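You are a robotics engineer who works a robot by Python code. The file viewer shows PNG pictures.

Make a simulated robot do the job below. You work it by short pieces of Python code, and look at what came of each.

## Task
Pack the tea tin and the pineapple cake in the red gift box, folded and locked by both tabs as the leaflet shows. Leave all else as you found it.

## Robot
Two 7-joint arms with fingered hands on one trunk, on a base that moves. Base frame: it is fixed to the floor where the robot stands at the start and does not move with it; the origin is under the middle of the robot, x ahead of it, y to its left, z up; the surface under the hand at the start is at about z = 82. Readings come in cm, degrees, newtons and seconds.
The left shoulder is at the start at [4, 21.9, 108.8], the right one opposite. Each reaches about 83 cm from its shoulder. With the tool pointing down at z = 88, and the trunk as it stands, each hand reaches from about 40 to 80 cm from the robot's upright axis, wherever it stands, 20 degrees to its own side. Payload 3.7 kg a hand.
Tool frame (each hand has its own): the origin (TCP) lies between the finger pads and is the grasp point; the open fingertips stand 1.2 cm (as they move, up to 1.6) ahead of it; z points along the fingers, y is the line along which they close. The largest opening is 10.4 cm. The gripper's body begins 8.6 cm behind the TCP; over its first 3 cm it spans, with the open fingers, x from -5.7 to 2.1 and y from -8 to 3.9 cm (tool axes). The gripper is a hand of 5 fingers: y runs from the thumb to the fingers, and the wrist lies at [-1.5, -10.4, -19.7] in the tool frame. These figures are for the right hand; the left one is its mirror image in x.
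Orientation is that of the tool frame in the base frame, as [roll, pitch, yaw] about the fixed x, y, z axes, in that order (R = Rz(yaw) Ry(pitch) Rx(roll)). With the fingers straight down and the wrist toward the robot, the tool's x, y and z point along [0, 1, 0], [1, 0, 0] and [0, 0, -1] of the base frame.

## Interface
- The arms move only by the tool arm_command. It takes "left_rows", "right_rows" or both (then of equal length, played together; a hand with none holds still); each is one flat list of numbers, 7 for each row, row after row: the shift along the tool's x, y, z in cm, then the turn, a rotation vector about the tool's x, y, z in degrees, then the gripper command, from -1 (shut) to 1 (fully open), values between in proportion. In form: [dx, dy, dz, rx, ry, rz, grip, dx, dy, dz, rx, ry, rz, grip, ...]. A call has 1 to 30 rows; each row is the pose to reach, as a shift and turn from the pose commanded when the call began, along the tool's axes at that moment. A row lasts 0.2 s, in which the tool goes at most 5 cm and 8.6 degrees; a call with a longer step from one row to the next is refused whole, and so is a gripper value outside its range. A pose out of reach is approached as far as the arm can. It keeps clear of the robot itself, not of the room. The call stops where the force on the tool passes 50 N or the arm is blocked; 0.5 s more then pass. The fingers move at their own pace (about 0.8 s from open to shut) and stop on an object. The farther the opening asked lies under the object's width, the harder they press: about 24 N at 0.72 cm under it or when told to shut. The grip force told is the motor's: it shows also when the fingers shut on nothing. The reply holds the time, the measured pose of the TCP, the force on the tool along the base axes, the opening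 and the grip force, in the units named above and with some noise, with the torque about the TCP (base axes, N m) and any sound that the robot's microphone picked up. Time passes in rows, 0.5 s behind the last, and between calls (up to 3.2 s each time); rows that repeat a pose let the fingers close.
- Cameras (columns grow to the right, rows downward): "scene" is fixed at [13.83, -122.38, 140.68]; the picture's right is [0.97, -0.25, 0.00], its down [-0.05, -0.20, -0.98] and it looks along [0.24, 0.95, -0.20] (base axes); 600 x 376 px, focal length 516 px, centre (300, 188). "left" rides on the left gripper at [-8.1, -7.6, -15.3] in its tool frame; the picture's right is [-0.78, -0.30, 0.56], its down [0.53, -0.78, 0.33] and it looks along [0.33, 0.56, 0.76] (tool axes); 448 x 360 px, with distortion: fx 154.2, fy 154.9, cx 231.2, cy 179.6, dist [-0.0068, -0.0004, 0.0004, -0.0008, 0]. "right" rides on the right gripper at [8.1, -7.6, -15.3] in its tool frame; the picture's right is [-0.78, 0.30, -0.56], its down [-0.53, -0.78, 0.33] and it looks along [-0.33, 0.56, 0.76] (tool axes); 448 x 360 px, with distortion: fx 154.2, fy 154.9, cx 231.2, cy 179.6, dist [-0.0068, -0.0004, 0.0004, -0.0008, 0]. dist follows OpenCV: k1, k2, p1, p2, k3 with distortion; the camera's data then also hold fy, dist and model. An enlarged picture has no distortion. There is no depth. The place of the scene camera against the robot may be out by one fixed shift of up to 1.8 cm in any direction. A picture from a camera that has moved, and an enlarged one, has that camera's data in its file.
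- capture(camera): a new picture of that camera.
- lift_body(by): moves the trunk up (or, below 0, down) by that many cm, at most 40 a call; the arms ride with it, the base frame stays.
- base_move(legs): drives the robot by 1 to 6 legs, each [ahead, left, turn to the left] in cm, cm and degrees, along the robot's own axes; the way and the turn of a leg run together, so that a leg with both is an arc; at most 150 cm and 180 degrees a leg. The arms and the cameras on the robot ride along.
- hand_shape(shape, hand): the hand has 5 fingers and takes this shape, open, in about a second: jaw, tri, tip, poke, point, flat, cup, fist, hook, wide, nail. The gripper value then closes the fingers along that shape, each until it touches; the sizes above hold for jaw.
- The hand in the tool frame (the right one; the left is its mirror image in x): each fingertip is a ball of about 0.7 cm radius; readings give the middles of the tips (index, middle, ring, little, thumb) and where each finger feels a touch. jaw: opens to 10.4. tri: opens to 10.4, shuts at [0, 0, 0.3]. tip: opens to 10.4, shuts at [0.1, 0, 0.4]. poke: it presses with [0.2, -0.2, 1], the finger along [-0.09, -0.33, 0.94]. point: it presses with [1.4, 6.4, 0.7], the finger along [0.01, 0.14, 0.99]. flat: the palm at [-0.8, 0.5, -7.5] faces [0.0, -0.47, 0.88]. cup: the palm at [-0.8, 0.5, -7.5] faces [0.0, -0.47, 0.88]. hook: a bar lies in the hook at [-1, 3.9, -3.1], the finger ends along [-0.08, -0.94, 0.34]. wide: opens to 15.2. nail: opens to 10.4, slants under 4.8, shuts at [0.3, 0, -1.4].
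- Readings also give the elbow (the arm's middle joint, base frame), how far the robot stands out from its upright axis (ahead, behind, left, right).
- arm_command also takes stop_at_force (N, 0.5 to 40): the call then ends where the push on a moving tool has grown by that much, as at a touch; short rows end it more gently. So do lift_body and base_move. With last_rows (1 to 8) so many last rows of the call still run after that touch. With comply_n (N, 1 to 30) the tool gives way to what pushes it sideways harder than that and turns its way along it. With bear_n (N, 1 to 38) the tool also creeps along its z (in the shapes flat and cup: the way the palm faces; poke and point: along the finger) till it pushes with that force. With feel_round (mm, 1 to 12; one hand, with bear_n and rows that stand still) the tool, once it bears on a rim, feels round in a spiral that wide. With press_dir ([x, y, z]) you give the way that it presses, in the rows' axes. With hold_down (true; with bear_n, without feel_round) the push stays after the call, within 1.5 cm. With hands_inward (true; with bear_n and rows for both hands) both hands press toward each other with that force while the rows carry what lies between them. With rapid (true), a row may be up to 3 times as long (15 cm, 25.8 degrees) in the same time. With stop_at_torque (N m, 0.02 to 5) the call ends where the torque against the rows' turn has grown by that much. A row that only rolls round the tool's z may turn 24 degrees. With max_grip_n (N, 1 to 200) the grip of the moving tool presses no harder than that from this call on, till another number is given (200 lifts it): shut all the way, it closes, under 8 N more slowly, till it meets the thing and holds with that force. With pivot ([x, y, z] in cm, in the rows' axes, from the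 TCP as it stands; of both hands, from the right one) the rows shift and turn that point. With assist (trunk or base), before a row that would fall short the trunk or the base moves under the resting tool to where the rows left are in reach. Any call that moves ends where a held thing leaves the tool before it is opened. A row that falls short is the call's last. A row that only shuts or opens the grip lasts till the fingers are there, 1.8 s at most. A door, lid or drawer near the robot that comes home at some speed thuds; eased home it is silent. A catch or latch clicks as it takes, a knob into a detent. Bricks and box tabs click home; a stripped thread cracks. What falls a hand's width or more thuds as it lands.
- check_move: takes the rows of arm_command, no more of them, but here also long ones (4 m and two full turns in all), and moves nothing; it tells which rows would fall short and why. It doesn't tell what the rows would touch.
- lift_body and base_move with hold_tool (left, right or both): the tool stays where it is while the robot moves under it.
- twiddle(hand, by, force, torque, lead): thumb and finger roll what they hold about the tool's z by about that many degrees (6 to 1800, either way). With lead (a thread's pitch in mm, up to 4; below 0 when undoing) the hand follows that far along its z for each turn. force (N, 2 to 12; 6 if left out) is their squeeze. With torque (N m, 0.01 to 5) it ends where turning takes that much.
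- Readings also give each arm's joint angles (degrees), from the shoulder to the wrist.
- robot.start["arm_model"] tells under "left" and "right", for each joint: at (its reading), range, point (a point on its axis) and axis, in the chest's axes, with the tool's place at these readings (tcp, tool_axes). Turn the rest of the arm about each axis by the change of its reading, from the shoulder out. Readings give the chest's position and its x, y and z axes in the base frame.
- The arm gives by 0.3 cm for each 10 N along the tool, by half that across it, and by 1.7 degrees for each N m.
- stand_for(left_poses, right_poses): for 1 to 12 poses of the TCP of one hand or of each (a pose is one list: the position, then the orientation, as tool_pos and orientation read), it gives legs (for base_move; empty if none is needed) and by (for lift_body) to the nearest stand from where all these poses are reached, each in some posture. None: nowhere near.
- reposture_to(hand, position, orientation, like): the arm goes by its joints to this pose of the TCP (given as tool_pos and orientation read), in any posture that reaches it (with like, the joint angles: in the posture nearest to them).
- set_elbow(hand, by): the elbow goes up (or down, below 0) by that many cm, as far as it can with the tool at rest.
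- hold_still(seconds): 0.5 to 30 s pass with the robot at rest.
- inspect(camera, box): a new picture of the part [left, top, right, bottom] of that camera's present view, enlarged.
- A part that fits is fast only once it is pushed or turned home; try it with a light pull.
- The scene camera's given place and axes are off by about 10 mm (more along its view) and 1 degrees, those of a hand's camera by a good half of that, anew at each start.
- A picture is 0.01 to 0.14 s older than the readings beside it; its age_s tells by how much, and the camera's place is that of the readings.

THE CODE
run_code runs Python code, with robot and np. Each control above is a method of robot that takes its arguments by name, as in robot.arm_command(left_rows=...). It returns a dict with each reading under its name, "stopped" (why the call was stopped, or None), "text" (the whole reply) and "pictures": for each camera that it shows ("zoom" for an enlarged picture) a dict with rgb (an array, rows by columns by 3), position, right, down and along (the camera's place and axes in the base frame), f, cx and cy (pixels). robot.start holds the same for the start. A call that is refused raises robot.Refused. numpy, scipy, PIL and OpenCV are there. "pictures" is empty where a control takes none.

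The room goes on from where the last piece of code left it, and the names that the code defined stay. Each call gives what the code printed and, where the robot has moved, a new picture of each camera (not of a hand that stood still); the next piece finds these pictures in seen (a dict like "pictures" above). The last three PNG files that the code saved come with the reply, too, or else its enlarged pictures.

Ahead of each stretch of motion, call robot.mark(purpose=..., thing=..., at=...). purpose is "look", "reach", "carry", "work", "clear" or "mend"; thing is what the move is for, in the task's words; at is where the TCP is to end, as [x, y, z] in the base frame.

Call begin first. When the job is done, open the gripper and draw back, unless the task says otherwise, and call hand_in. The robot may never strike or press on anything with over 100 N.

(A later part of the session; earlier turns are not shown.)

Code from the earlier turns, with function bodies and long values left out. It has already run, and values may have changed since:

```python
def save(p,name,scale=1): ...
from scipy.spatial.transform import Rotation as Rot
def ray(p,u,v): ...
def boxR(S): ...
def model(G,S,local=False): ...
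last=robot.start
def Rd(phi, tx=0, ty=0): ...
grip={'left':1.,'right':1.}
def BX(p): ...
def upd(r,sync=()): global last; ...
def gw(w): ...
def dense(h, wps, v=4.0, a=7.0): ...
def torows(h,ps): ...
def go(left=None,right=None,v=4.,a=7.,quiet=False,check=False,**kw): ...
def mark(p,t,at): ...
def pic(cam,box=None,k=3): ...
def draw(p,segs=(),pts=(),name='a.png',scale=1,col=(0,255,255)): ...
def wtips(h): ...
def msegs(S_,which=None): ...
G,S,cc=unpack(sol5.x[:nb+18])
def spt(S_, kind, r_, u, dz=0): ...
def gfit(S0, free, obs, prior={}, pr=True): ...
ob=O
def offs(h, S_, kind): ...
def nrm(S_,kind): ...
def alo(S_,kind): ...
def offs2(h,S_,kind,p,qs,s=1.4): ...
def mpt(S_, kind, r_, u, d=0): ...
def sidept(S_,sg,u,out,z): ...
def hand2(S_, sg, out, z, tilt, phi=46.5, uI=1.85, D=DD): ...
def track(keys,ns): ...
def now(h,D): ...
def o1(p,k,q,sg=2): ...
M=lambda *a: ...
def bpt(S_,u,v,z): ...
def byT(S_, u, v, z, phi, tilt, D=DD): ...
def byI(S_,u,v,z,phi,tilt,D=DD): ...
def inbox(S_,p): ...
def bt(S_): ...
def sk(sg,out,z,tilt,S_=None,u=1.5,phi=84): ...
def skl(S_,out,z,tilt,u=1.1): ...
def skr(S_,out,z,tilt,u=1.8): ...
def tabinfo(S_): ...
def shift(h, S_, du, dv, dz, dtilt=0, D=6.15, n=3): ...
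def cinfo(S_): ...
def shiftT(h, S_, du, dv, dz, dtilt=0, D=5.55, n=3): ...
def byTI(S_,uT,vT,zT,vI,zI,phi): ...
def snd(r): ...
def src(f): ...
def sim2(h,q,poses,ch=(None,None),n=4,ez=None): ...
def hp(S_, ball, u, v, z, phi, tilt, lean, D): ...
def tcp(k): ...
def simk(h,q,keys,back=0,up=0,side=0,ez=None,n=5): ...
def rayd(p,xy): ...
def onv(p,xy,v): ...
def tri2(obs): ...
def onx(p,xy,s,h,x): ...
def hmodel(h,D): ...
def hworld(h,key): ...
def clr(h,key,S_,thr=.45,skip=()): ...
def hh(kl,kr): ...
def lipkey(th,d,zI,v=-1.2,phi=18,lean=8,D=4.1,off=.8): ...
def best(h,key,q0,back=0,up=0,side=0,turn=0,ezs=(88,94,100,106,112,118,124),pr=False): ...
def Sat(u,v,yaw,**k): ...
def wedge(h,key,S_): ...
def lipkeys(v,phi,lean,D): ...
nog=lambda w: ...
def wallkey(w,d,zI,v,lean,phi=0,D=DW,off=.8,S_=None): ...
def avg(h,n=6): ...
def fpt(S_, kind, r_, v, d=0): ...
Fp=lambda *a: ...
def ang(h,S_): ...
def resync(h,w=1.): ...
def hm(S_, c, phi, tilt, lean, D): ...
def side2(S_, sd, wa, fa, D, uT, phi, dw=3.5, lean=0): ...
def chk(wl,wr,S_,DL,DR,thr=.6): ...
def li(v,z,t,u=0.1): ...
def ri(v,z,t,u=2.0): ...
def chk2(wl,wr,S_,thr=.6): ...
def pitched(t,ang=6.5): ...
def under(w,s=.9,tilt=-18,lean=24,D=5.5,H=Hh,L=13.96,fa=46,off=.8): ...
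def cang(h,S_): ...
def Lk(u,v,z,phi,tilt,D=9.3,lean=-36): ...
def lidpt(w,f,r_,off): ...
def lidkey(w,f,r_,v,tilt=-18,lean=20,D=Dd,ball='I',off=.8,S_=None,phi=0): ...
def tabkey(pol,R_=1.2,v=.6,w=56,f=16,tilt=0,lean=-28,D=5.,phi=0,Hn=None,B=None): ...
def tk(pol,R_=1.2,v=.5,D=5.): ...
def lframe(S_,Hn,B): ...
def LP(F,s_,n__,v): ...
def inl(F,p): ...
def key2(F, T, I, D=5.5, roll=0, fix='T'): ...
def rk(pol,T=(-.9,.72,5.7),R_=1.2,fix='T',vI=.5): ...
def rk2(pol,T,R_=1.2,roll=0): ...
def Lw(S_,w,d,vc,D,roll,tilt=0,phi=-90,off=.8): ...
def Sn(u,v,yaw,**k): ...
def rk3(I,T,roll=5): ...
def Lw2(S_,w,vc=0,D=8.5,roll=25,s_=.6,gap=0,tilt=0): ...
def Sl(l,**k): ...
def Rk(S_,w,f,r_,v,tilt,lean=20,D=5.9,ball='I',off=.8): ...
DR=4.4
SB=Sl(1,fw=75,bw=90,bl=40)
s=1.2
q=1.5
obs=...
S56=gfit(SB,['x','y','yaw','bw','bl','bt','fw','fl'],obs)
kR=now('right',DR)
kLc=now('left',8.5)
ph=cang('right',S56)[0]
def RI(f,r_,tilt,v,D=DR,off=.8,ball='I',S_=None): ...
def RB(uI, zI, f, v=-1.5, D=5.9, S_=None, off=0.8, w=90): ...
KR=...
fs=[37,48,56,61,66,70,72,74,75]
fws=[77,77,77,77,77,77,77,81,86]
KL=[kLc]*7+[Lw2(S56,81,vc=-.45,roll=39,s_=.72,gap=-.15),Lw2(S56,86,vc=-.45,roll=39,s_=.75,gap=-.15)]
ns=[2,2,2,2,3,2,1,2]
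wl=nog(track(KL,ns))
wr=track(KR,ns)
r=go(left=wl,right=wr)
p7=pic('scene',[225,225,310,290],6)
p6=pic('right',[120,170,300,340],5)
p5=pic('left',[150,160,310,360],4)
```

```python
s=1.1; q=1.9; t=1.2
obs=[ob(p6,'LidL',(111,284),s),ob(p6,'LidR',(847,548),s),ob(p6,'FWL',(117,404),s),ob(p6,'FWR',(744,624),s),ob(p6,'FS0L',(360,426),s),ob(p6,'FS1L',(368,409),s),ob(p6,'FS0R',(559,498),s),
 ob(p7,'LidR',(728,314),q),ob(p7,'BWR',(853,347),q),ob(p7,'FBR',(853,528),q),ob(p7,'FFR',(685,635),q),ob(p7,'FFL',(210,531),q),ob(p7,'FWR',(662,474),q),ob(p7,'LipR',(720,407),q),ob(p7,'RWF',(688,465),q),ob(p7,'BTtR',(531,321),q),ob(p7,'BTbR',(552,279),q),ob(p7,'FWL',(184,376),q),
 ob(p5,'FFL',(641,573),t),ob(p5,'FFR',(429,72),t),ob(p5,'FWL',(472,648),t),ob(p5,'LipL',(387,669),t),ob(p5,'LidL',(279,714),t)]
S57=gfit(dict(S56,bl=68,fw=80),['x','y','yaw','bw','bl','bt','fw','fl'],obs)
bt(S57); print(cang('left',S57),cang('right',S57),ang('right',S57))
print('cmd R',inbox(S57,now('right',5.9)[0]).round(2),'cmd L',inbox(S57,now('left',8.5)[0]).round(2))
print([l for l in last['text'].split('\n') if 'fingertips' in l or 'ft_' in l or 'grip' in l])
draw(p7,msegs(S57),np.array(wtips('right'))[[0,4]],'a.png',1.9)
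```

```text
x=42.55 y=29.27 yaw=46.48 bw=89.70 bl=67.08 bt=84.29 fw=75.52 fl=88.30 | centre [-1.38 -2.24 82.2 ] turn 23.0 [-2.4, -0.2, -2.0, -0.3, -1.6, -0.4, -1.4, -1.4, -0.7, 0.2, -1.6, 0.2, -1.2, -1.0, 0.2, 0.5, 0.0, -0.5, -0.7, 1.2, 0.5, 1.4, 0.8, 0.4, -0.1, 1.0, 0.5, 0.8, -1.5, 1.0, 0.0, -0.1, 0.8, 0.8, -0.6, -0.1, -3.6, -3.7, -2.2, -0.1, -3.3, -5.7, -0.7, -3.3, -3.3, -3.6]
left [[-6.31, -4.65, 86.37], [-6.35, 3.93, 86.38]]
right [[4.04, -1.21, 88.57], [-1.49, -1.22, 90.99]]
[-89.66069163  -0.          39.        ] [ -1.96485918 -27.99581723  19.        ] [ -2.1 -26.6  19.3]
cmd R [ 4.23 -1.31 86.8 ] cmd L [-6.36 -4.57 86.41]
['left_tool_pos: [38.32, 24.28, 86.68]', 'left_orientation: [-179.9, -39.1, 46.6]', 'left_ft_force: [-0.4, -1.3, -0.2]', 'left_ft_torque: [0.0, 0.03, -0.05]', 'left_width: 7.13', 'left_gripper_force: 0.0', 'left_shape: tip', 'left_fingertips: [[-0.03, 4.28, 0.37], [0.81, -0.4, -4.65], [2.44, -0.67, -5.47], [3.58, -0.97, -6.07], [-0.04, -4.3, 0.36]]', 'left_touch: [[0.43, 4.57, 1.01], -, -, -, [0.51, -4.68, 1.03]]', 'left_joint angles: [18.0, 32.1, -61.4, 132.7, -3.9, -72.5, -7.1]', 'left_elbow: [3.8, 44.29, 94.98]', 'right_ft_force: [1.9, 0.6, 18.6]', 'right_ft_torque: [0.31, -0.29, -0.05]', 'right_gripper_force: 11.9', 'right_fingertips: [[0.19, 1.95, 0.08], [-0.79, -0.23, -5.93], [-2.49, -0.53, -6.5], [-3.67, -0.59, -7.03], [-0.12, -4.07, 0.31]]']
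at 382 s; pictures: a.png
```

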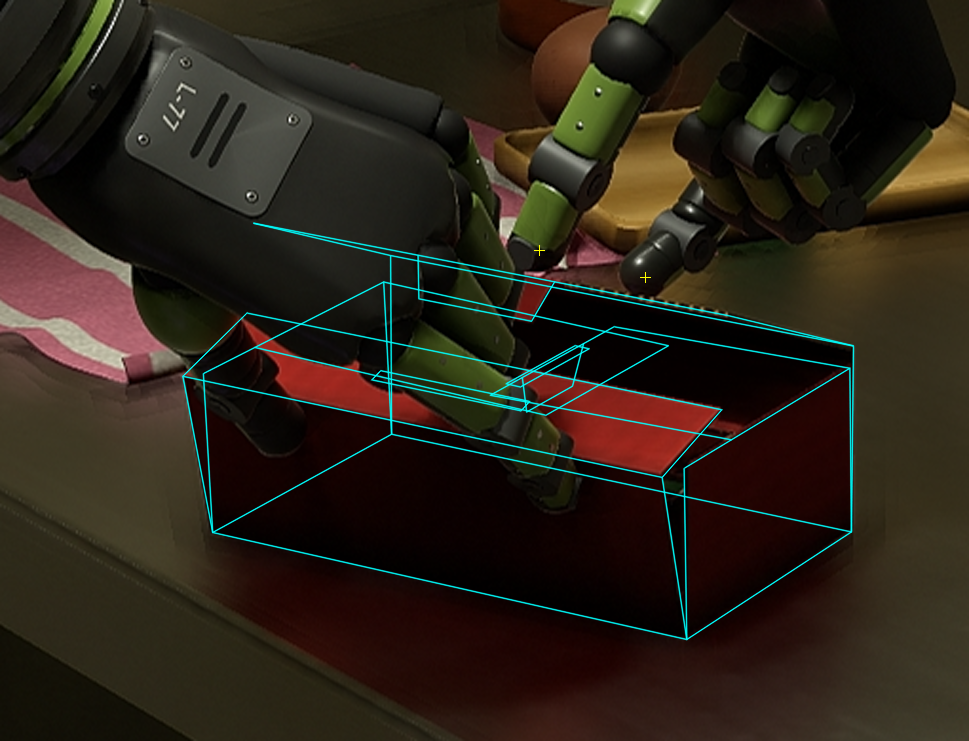

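```python
S49=S57; ph=cang('right',S57)[0]
def RB2(uI,zI,f,D,S_=None,v=-1.6): return RB(uI,zI,f,v=v,D=D,S_=S_ or S57,off=.85)
KR=[now('right',5.9),RB2(4.3,88.55,68,5.9,v=-1.35),RB2(5.3,88.6,69,6.7,v=-1.5),RB2(6.05,88.1,70,7.3),RB2(6.05,87.2,72,7.3),RB2(5.5,87.05,73,7.3),RB2(5.12,87.05,74,7.3)]
kLc=now('left',8.5)
KL=[kLc]*5+[Lw2(S57,80,vc=-.3,roll=39,s_=.72),Lw2(S57,86,vc=-.3,roll=39,s_=.75)]
for kl_,kr_,f,fw in zip(KL,KR,[67,68,69,70,72,73,74],[75.5]*5+[80,86]):
    Sx=dict(S57,bl=f,fw=fw,bw=90); Rb=Rd(S57['yaw']-23.48).T@kr_[1]
    print(f,inbox(S57,kr_[0]).round(2),inbox(S57,kr_[0]-kr_[1][:,1]*kr_[2]).round(2),round(-Rot.from_matrix(Rb).as_euler('ZXY',degrees=True)[1]),'|',inbox(S57,kl_[0]).round(2),'|',hh(kl_,kr_))
ns=[3,1,1,2,2,2]
wl=nog(track(KL,ns)); wr=track(KR,ns)
wr=[(p,R,gw(4.5) if i<3 else gw(5.3) if i==3 else gw(5.9),1) for i,(p,R,_,_) in enumerate(wr)]
mark('mend','back wall and lid of the red gift box',tcp(KR[-1])[0])
r=go(left=wl,right=wr)
bt(S57); snd(r)
p7=pic('scene',[225,225,310,290],6); save(p7,'c.png',1.9)
p6=pic('right',[120,150,300,320],5); save(p6,'b.png',1.1)
p5=pic('left',[150,160,310,360],4); save(p5,'a.png',1.2)
```

```text
67 [ 4.23 -1.31 86.8 ] [-0.98 -1.13 89.57] -28 | [-6.36 -4.57 86.41] | lit1-thb0 4.0
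68 [ 4.3  -1.35 88.55] [-1.18 -1.16 90.73] -22 | [-6.36 -4.57 86.41] | lit1-thb0 3.4
69 [ 5.3 -1.5 88.6] [-1.1  -1.28 90.57] -17 | [-6.36 -4.57 86.41] | lit1-thb0 3.4
70 [ 6.05 -1.6  88.1 ] [-0.88 -1.36 90.38] -18 | [-6.36 -4.57 86.41] | lit1-thb0 3.7
72 [ 6.05 -1.6  87.2 ] [-0.65 -1.37 90.08] -23 | [-6.36 -4.57 86.41] | lit1-thb0 4.2
73 [ 5.5  -1.6  87.05] [-1.12 -1.37 90.12] -25 | [-6.06 -4.55 86.29] | lit1-thb0 3.5
74 [ 5.12 -1.6  87.05] [-1.5  -1.37 90.12] -25 | [-5.62 -4.55 86.4 ] | lit1-thb0 2.7
t 384.7 stopped None
left tcp [-6.7  -4.89 86.59] err [-0.08 -0.1  -0.07] 0.4 F [-1.   0.2  0. ] w 6.8 g 0.0 elbow [-30.  27.  95.] q [ 19  33 -61 132  -2 -71  -8]
right tcp [ 1.07 -2.77 88.97] err [0.04 0.18 0.1 ] 0.3 F [-0.  -0.3  1.2] w 6.01 g 0.0 elbow [-10. -37. 112.] q [  74   13  -88   82 -105   65 -122]
  > left_touch: [[0.47, 4.59, 1.08], -, -, -, -]
  > right_touch: [[-0.14, 3.26, 0.54], -, -, -, [-0.44, -4.04, 1.13]]
  > left joints allow a turn about the tool's z of: [250.0, -100.0]
  > right joints allow a turn about the tool's z of: [90.0, -30.0]
left [[-5.75, -4.64, 86.28], [-5.78, 3.88, 86.38]]
right [[5.27, -1.42, 86.91], [-1.48, -1.21, 90.22]]
SOUND {} []
at 385 s; pictures: scene, right, left, c.png, b.png, a.png
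```

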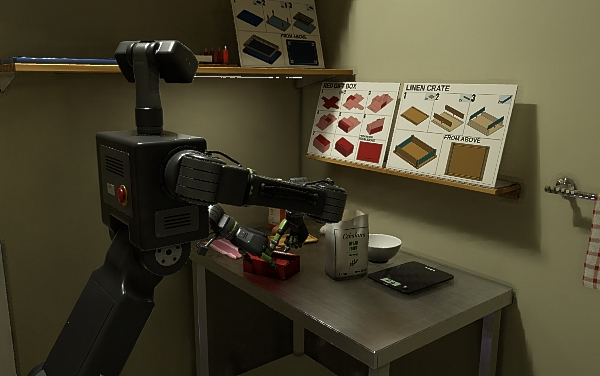

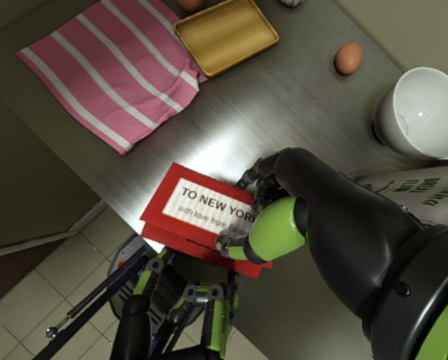

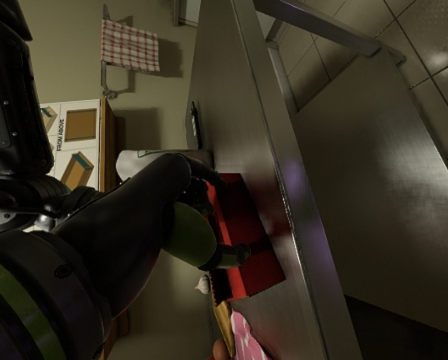

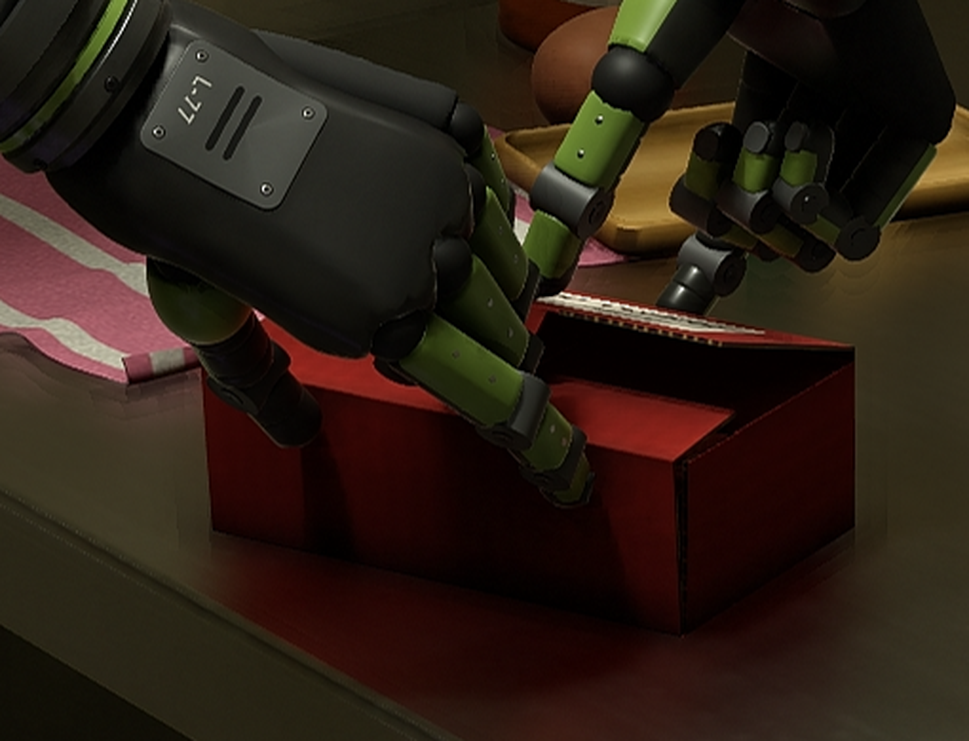

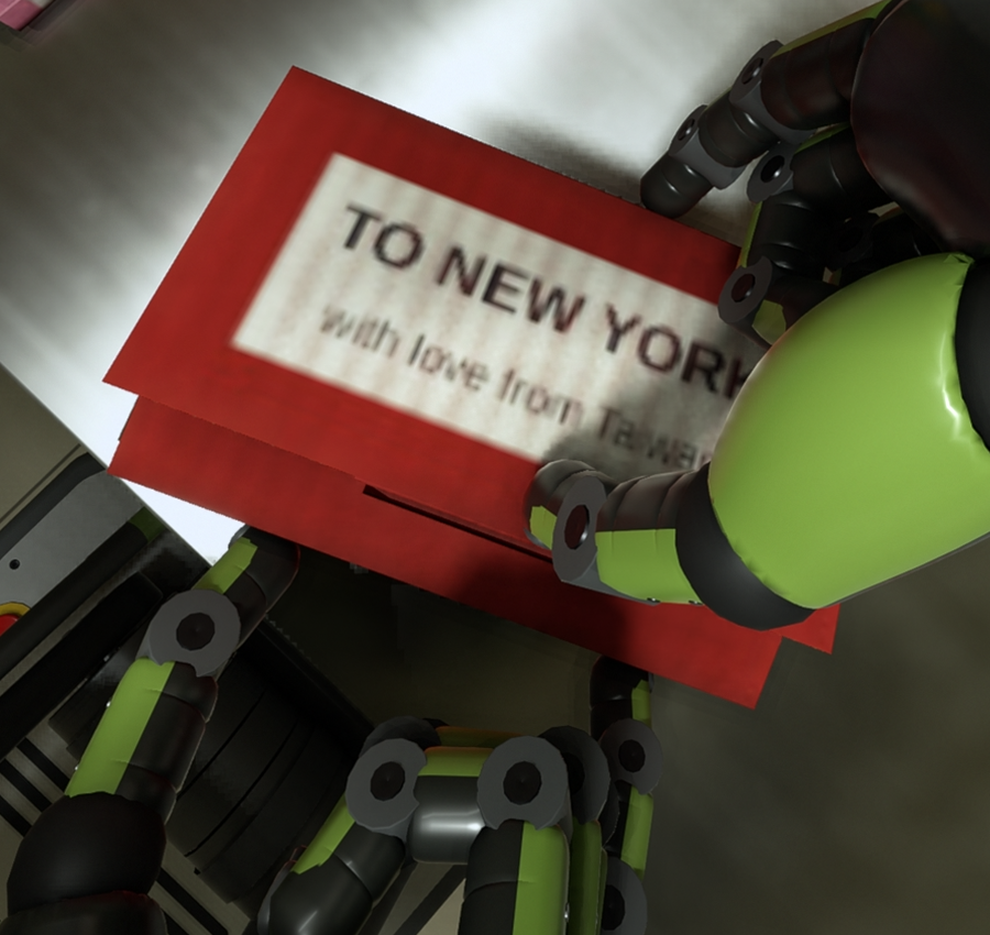

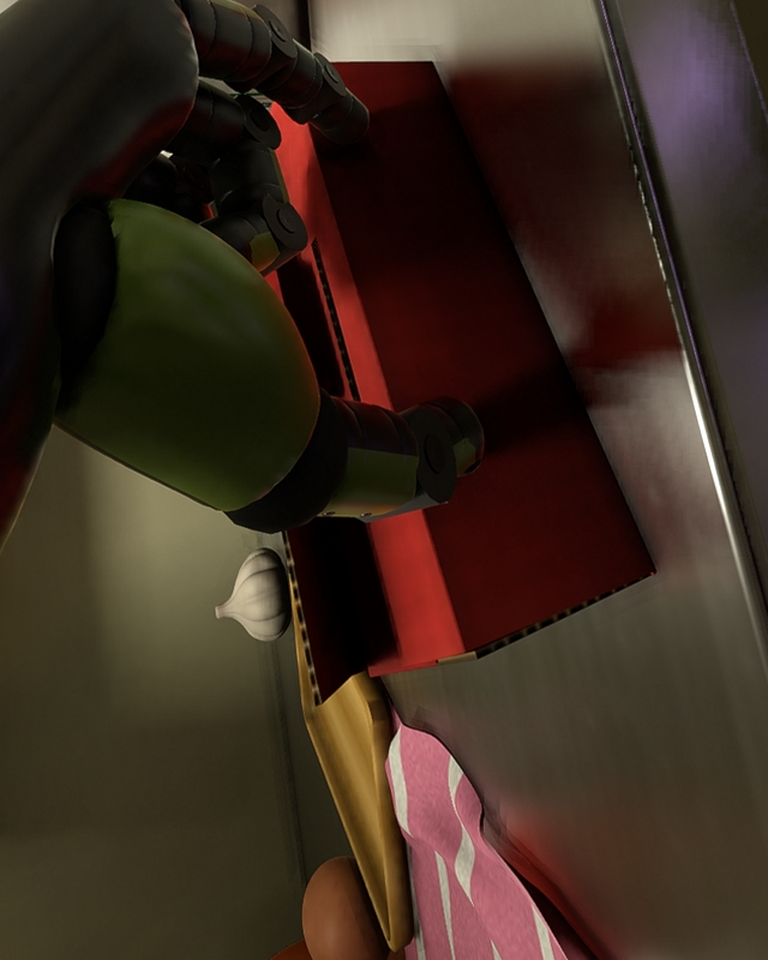

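```python
s=1.1; q=1.9; t=1.2
obs=[ob(p6,'BWL',(293,66),s),ob(p6,'LidL',(102,381),s),ob(p6,'LidR',(832,654),s),ob(p6,'FWL',(107,472),s),ob(p6,'FWR',(753,709),s),ob(p6,'FS0L',(362,493),s),
 ob(p7,'LidR',(720,346),q),ob(p7,'BWR',(855,347),q),ob(p7,'FBR',(855,528),q),ob(p7,'FFR',(682,634),q),ob(p7,'FFL',(212,530),q),ob(p7,'FWR',(673,463),q),ob(p7,'LipR',(735,410),q),ob(p7,'RWF',(685,463),q),ob(p7,'BTbR',(546,311),q),ob(p7,'FWL',(201,371),q),
 ob(p5,'FFL',(655,572),t,3),ob(p5,'FFR',(432,62),t,3),ob(p5,'FWL',(467,653),t,3),ob(p5,'LipL',(399,669),t,3),ob(p5,'LidL',(319,706),t,3)]
S58=gfit(dict(S57,bl=74,fw=86,bt=85),['x','y','yaw','bw','bl','fw','fl'],obs)
def gapinfo(S_):
    tip=inbox(S_,fpt(S_,'BT',G['tl'],0)); a0=inbox(S_,fpt(S_,'Lip',G['fs0'],0)); a1=inbox(S_,fpt(S_,'Lip',G['fs1'],0))
    print('tip',tip[[0,2]].round(2),'slot',a0[[0,2]].round(2),a1[[0,2]].round(2),'tip - slot mid %.2f'%(tip[0]-(a0[0]+a1[0])/2))
for f in (S58['bl'],78,80,81,82,84,88,91): print(round(f),end=' '); gapinfo(dict(S58,bl=f))
bt(S58)
z6=pic('right',[175,225,230,265],6); draw(z6,msegs(S58),[],'a.png',2.9); save(z6,'b.png',2.9)
z5=pic('left',[195,195,245,255],6); save(z5,'c.png',2.6)
```

```text
x=42.63 y=29.46 yaw=45.74 bw=90.13 bl=72.83 fw=83.40 fl=89.12 | centre [-1.23 -2.1  82.2 ] turn 22.3 [-1.5, 3.3, 1.4, -0.1, -5.2, -0.6, 0.3, -0.5, -3.1, -0.1, -0.2, 0.4, 0.3, -0.7, -0.6, -0.8, -1.0, 0.8, 0.6, 1.0, 0.8, -0.8, -0.2, -0.3, -0.1, 0.3, -1.4, 1.0, 0.6, -0.7, -0.7, -3.9, -2.2, -0.6, -0.6, 0.7, -2.2, -1.0, -0.5, -1.1, -1.3, -1.4]
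73 tip [-3.06 88.62] slot [-3.59 87.37] [-3.14 87.43] tip - slot mid 0.31
78 tip [-3.13 87.94] slot [-3.59 87.37] [-3.14 87.43] tip - slot mid 0.24
80 tip [-3.14 87.68] slot [-3.59 87.37] [-3.14 87.43] tip - slot mid 0.23
81 tip [-3.14 87.54] slot [-3.59 87.37] [-3.14 87.43] tip - slot mid 0.23
82 tip [-3.14 87.41] slot [-3.59 87.37] [-3.14 87.43] tip - slot mid 0.23
84 tip [-3.13 87.15] slot [-3.59 87.37] [-3.14 87.43] tip - slot mid 0.24
88 tip [-3.08 86.62] slot [-3.59 87.37] [-3.14 87.43] tip - slot mid 0.28
91 tip [-3.03 86.22] slot [-3.59 87.37] [-3.14 87.43] tip - slot mid 0.34
left [[-5.87, -4.79, 86.28], [-6.02, 3.73, 86.38]]
right [[5.1, -1.43, 86.91], [-1.65, -1.31, 90.22]]
at 385 s; pictures: a.png, b.png, c.png
```

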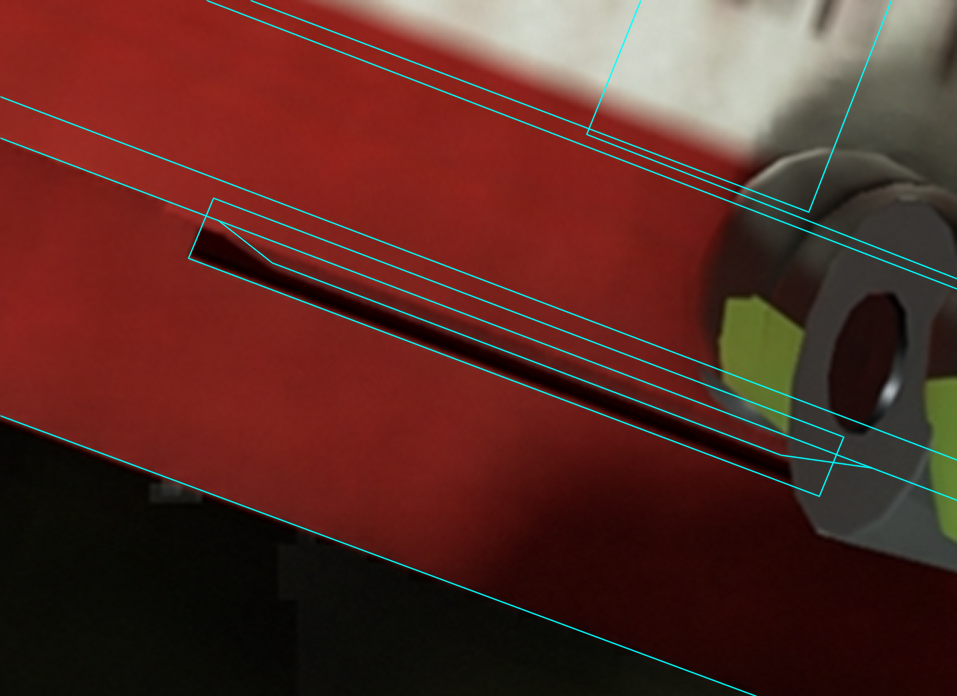

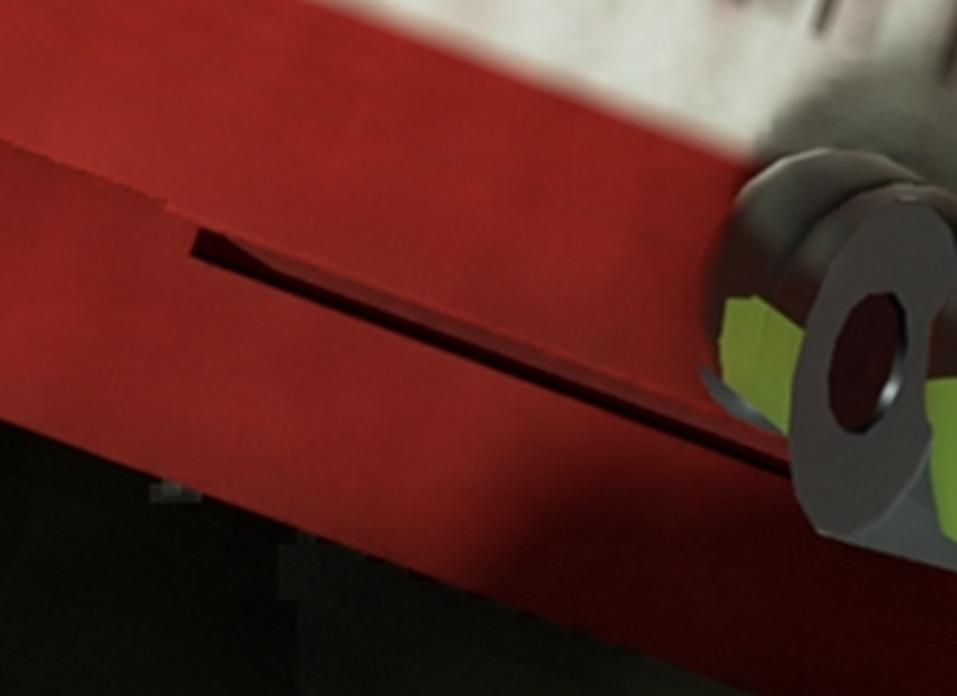

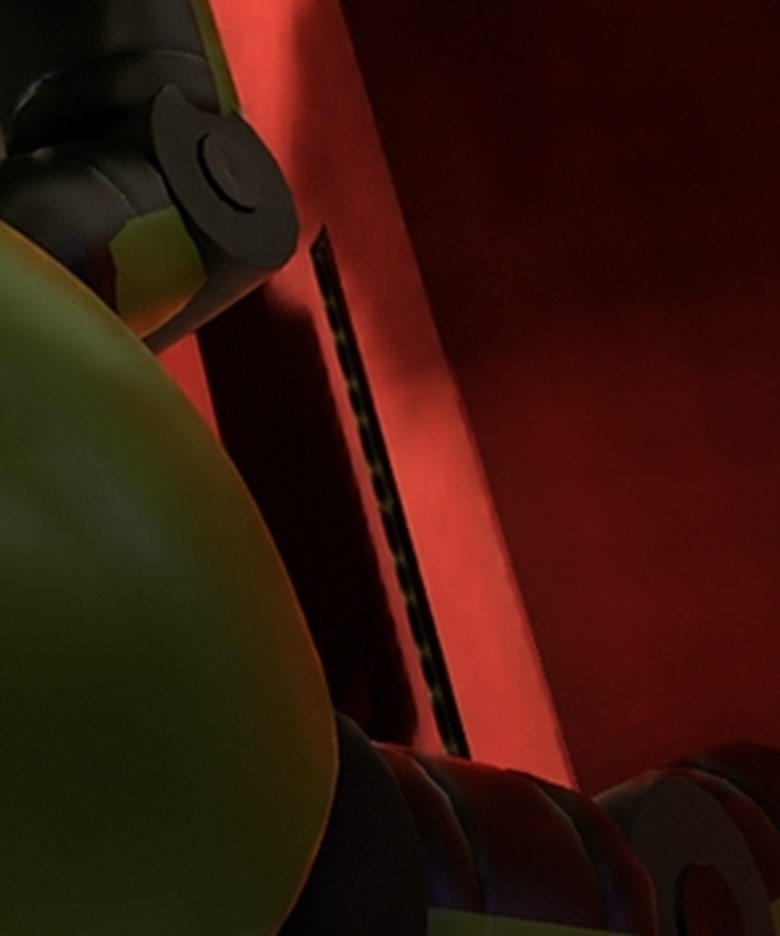

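```python
print(inbox(S58,z6['position']).round(2))
def onz(p,xy,s,z,S_):
    o,d=ray(p,(xy[0]+.5)/s,(xy[1]+.5)/s); return inbox(S_,o+d*(z-o[2])/d[2])
print('tip outer',onz(z6,(500,355),2.9,88.62,S58).round(2),'slot front',onz(z6,(494,371),2.9,87.45,S58).round(2))
kR=now('right',7.3); kL=now('left',8.5)
Ub=boxR(S58)[:,0]
KR=[kR,RB2(5.12,87.05,80.6,7.3)]; KL=[kL,(kL[0]+Ub*.16+[0,0,.03],kL[1],8.5)]
mark('work','lid of the red gift box',tcp(KR[-1])[0])
r=go(left=nog(track(KL,[4])),right=nog(track(KR,[4])))
bt(S58); snd(r)
p7=pic('scene',[225,225,310,290],6); save(p7,'c.png',1.9)
p6=pic('right',[120,150,300,320],5); save(p6,'b.png',1.1)
z6=pic('right',[175,215,230,255],6); save(z6,'a.png',2.9)
```

```text
[  2.41   1.4  107.39]
tip outer [-3.12  0.18 88.62] slot front [-3.58  0.1  87.45]
t 386.0 stopped None
left tcp [-6.66 -4.88 86.62] err [-0.19 -0.16 -0.07] 0.4 F [-3.  -1.9  0.9] w 6.94 g 0.1 elbow [-31.  27.  96.] q [ 19  33 -61 132  -2 -71  -8]
right tcp [ 0.95 -2.89 88.57] err [0.08 0.12 0.04] 0.1 F [3.7 1.2 0.3] w 4.66 g 0.9 elbow [-11. -39. 112.] q [  74   16  -90   88 -112   61 -117]
  > left_touch: [[0.49, 4.69, 1.05], -, -, -, [0.47, -4.77, 1.14]]
  > right_touch: [[-0.02, 2.83, 0.64], -, -, -, [-0.51, -2.92, 1.04]]
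  > left joints allow a turn about the tool's z of: [250.0, -100.0]
  > right joints allow a turn about the tool's z of: [100.0, -30.0]
left [[-5.84, -4.8, 86.31], [-5.9, 3.9, 86.26]]
right [[4.75, -1.44, 87.11], [-0.94, -1.43, 89.23]]
SOUND {} []
at 386 s; pictures: scene, right, c.png, b.png, a.png
```

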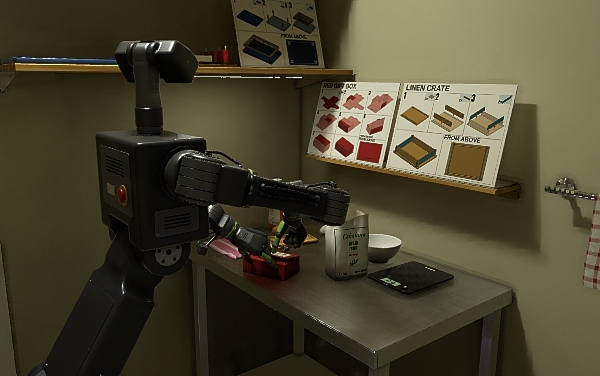

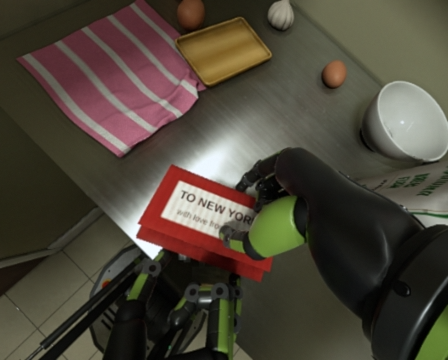

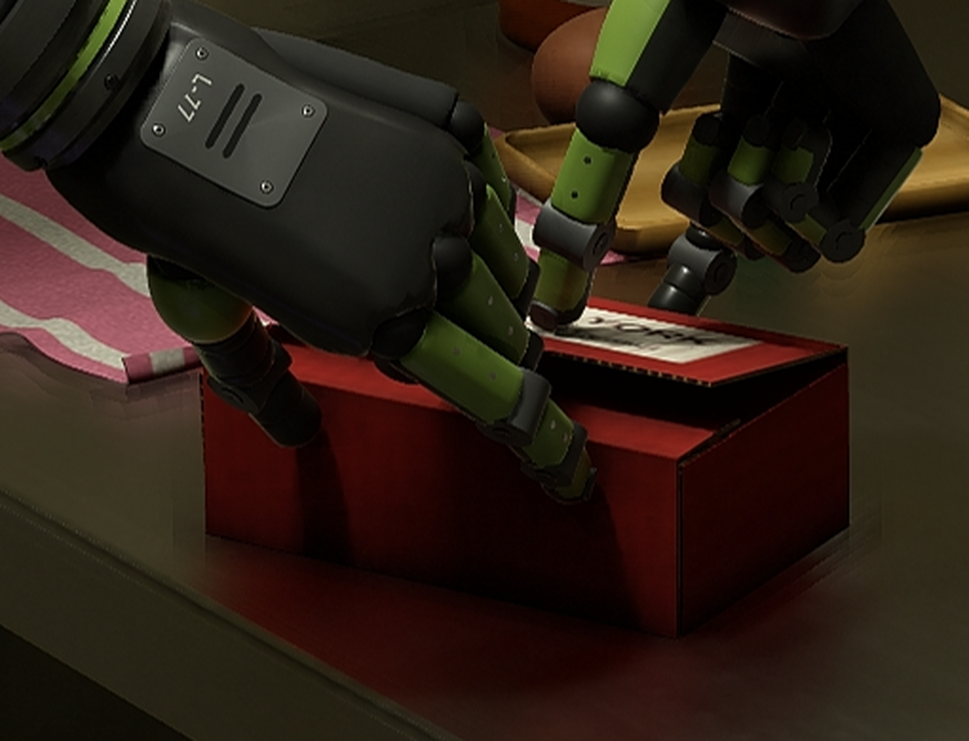

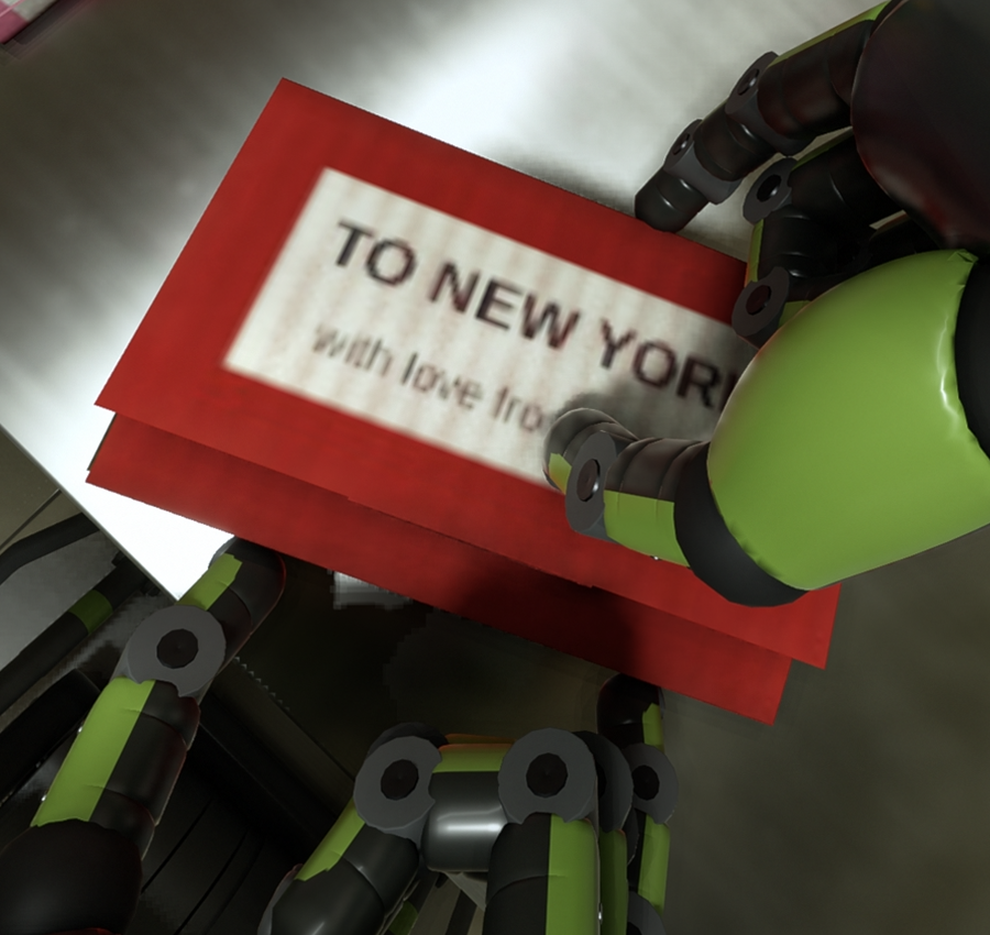

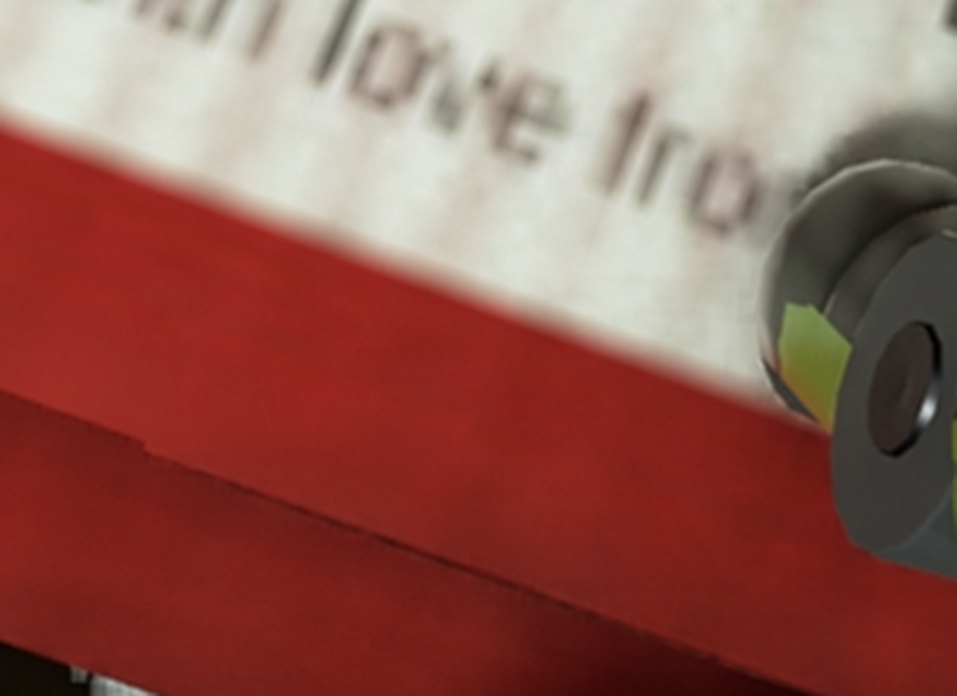

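```python
src(dense); src(torows); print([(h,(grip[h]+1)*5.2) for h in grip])
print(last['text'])
s=1.1; q=1.9
obs=[ob(p6,'BWL',(283,78),s),ob(p6,'LidL',(94,403),s),ob(p6,'LidR',(825,668),s),ob(p6,'FWL',(86,481),s),ob(p6,'FWR',(773,724),s),
 ob(p7,'LidR',(711,385),q),ob(p7,'BWR',(848,347),q),ob(p7,'FBR',(849,526),q),ob(p7,'FFR',(678,638),q),ob(p7,'FFL',(205,533),q),ob(p7,'FWR',(676,459),q),ob(p7,'LipR',(741,421),q),ob(p7,'FWL',(200,367),q)]
S59=gfit(dict(S58,bl=80,fw=90),['x','y','yaw','bw','bl','fw','fl'],obs); gapinfo(S59); bt(S59)
z5=pic('left',[190,185,250,255],6); save(z5,'a.png',2.3)
z7=pic('scene',[262,250,297,275],6); save(z7,'b.png',4.5)
```

```text
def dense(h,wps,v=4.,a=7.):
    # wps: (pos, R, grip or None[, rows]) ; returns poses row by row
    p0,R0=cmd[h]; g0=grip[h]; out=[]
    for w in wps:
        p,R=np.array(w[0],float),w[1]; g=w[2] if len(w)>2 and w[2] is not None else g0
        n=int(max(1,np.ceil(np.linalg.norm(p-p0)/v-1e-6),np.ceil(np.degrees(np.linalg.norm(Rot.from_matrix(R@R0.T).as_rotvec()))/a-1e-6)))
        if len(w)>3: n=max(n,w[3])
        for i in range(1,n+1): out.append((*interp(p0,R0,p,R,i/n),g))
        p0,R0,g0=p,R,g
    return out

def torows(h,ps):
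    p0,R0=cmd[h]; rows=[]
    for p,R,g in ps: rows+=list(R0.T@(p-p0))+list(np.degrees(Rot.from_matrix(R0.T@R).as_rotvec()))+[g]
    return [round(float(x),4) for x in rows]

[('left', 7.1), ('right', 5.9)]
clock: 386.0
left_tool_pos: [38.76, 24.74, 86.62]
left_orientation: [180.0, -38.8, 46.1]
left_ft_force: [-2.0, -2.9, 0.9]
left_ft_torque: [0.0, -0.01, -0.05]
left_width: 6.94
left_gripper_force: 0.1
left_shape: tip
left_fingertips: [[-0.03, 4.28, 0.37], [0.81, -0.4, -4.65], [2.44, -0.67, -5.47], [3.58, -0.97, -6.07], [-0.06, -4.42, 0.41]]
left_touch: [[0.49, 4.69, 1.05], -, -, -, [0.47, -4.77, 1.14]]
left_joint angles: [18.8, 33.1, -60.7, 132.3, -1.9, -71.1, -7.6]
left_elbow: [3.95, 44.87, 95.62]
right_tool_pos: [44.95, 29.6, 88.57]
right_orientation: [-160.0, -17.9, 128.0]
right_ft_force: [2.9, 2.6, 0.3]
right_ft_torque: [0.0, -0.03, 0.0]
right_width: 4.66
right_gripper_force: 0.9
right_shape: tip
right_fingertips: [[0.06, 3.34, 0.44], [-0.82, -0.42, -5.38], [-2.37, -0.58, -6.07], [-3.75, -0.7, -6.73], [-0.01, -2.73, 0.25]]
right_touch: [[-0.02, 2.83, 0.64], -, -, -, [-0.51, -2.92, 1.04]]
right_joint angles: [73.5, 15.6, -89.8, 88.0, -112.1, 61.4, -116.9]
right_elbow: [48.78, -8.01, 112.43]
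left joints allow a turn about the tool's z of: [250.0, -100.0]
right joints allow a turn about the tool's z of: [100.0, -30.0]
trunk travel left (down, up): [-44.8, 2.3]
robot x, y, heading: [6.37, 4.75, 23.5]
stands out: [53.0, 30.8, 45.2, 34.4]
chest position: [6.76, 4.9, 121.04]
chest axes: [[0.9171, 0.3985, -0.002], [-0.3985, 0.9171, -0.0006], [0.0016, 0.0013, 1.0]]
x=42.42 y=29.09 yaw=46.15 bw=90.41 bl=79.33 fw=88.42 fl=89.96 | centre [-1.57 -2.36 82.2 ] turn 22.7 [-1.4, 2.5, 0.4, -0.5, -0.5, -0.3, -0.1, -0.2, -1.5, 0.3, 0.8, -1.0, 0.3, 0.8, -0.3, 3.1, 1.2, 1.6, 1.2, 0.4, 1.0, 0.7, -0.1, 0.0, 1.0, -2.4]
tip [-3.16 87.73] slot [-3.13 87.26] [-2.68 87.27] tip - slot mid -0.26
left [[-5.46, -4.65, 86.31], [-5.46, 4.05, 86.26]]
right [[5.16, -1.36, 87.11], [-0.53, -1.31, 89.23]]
at 386 s; pictures: a.png, b.png
```

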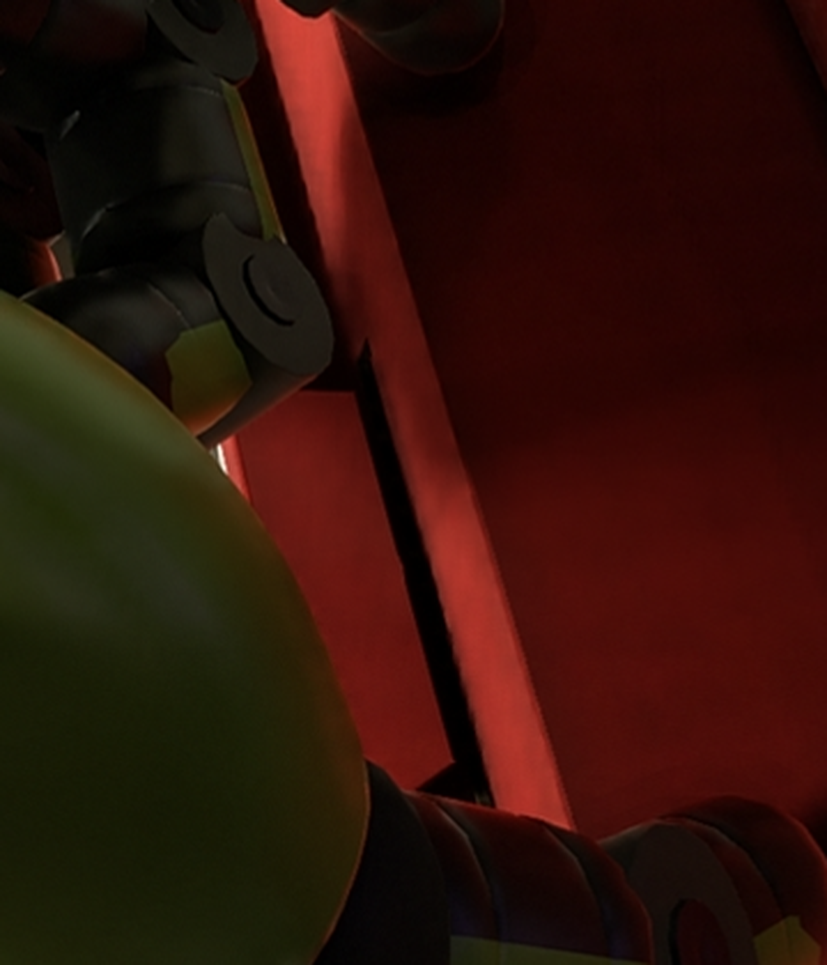

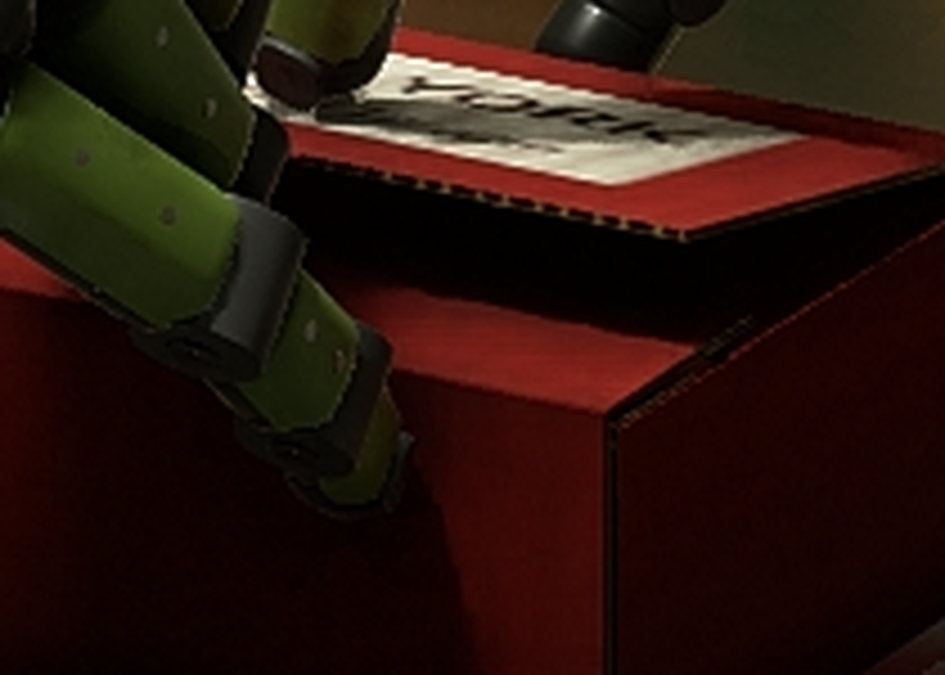

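```python
r=upd(robot.hold_still(seconds=1.0))
print([l for l in r['text'].split('\n') if any(k in l for k in ('clock','fingertips','force','width','touch'))]); bt(S59); snd(r)
```

```text
['clock: 387.0', 'left_ft_force: [-2.6, -2.1, 0.4]', 'left_mean force: [-1.7, -2.4, 0.62]', 'left_width: 6.96', 'left_gripper_force: 0.0', 'left_fingertips: [[-0.03, 4.28, 0.37], [0.81, -0.4, -4.65], [2.44, -0.67, -5.47], [3.58, -0.97, -6.07], [0.02, -4.43, 0.28]]', 'left_touch: [[0.51, 4.61, 1.01], -, -, -, [0.43, -4.69, 1.08]]', 'right_ft_force: [1.9, 2.3, 0.6]', 'right_mean force: [1.89, 2.3, 0.44]', 'right_width: 5.01', 'right_gripper_force: 0.2', 'right_fingertips: [[0.06, 3.4, 0.45], [-0.99, -0.43, -4.72], [-2.51, -0.75, -5.67], [-3.61, -0.86, -6.33], [0.13, -3.06, 0.29]]', 'right_touch: [[-0.14, 2.95, 0.6], -, -, -, [-0.52, -3.29, 1.22]]']
left [[-5.44, -4.64, 86.3], [-5.45, 4.07, 86.4]]
right [[5.17, -1.34, 87.05], [-0.88, -1.15, 89.33]]
SOUND {} []
at 387 s; pictures: scene, right
```

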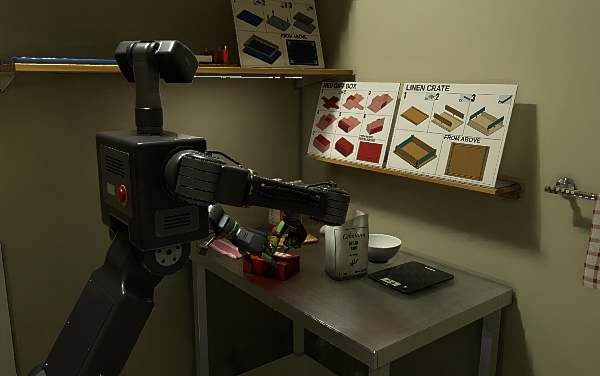

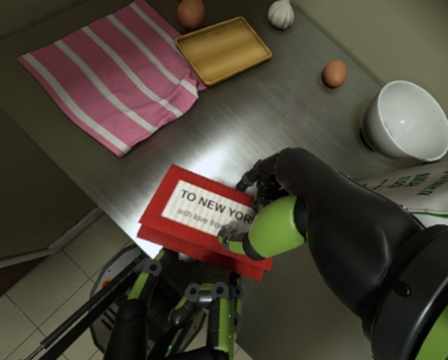

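```python
kR=now('right',7.3); kL=now('left',8.5)
KR=[kR,RB2(5.12,87.05,80.,7.6),RB2(5.12,87.05,80.,7.6),RB2(5.12,87.05,87.,7.6),RB2(5.12,87.05,87.,7.6)]
kLa=(kL[0]-Ub*.10,kL[1],8.5); kLb=(kL[0]+Ub*.12,kL[1],8.5)
KL=[kL,kLa,kLa,kLa,kLb]
print([hh(a,b) for a,b in zip(KL,KR)])
ns=[1,1,4,2]
wl=nog(track(KL,ns)); wr=[(p,R,gw(6.22),1) for p,R,_,_ in track(KR,ns)]
mark('work','lid tab of the red gift box',tcp(KR[-1])[0])
r=go(left=wl,right=wr)
bt(S59); snd(r)
p7=pic('scene',[225,225,310,290],6); save(p7,'c.png',1.9)
p6=pic('right',[120,150,300,320],5); save(p6,'b.png',1.1)
z5=pic('left',[190,185,250,255],6); save(z5,'a.png',2.3)
```

```text
['lit1-thb1 2.3', 'lit1-thb0 2.1', 'lit1-thb0 2.1', 'lit1-thb1 1.8', 'lit1-thb1 1.6']
t 389.0 stopped None
left tcp [-6.33 -4.74 86.45] err [ 0.03 -0.06 -0.24] 0.3 F [-1.7  0.1 -0.4] w 6.89 g 0.0 elbow [-30.  27.  95.] q [ 19  33 -60 132  -2 -71  -8]
right tcp [ 0.68 -3.07 88.31] err [0.08 0.05 0.11] 0.3 F [0.7 0.  2.1] w 6.4 g 6.6 elbow [-11. -41. 112.] q [  72   18  -91   94 -121   58 -112]
  > left_touch: [[0.51, 4.63, 0.96], -, -, -, -]
  > right_touch: [[-0.18, 3.36, 0.52], -, -, -, [-0.4, -4.17, 1.09]]
  > left joints allow a turn about the tool's z of: [100.0, -100.0]
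  > right joints allow a turn about the tool's z of: [120.0, -30.0]
left [[-5.03, -4.59, 86.15], [-5.12, 3.93, 86.29]]
right [[5.51, -1.47, 87.07], [-2.11, -1.3, 88.92]]
SOUND {} []
at 389 s; pictures: scene, right, c.png, b.png, a.png
```

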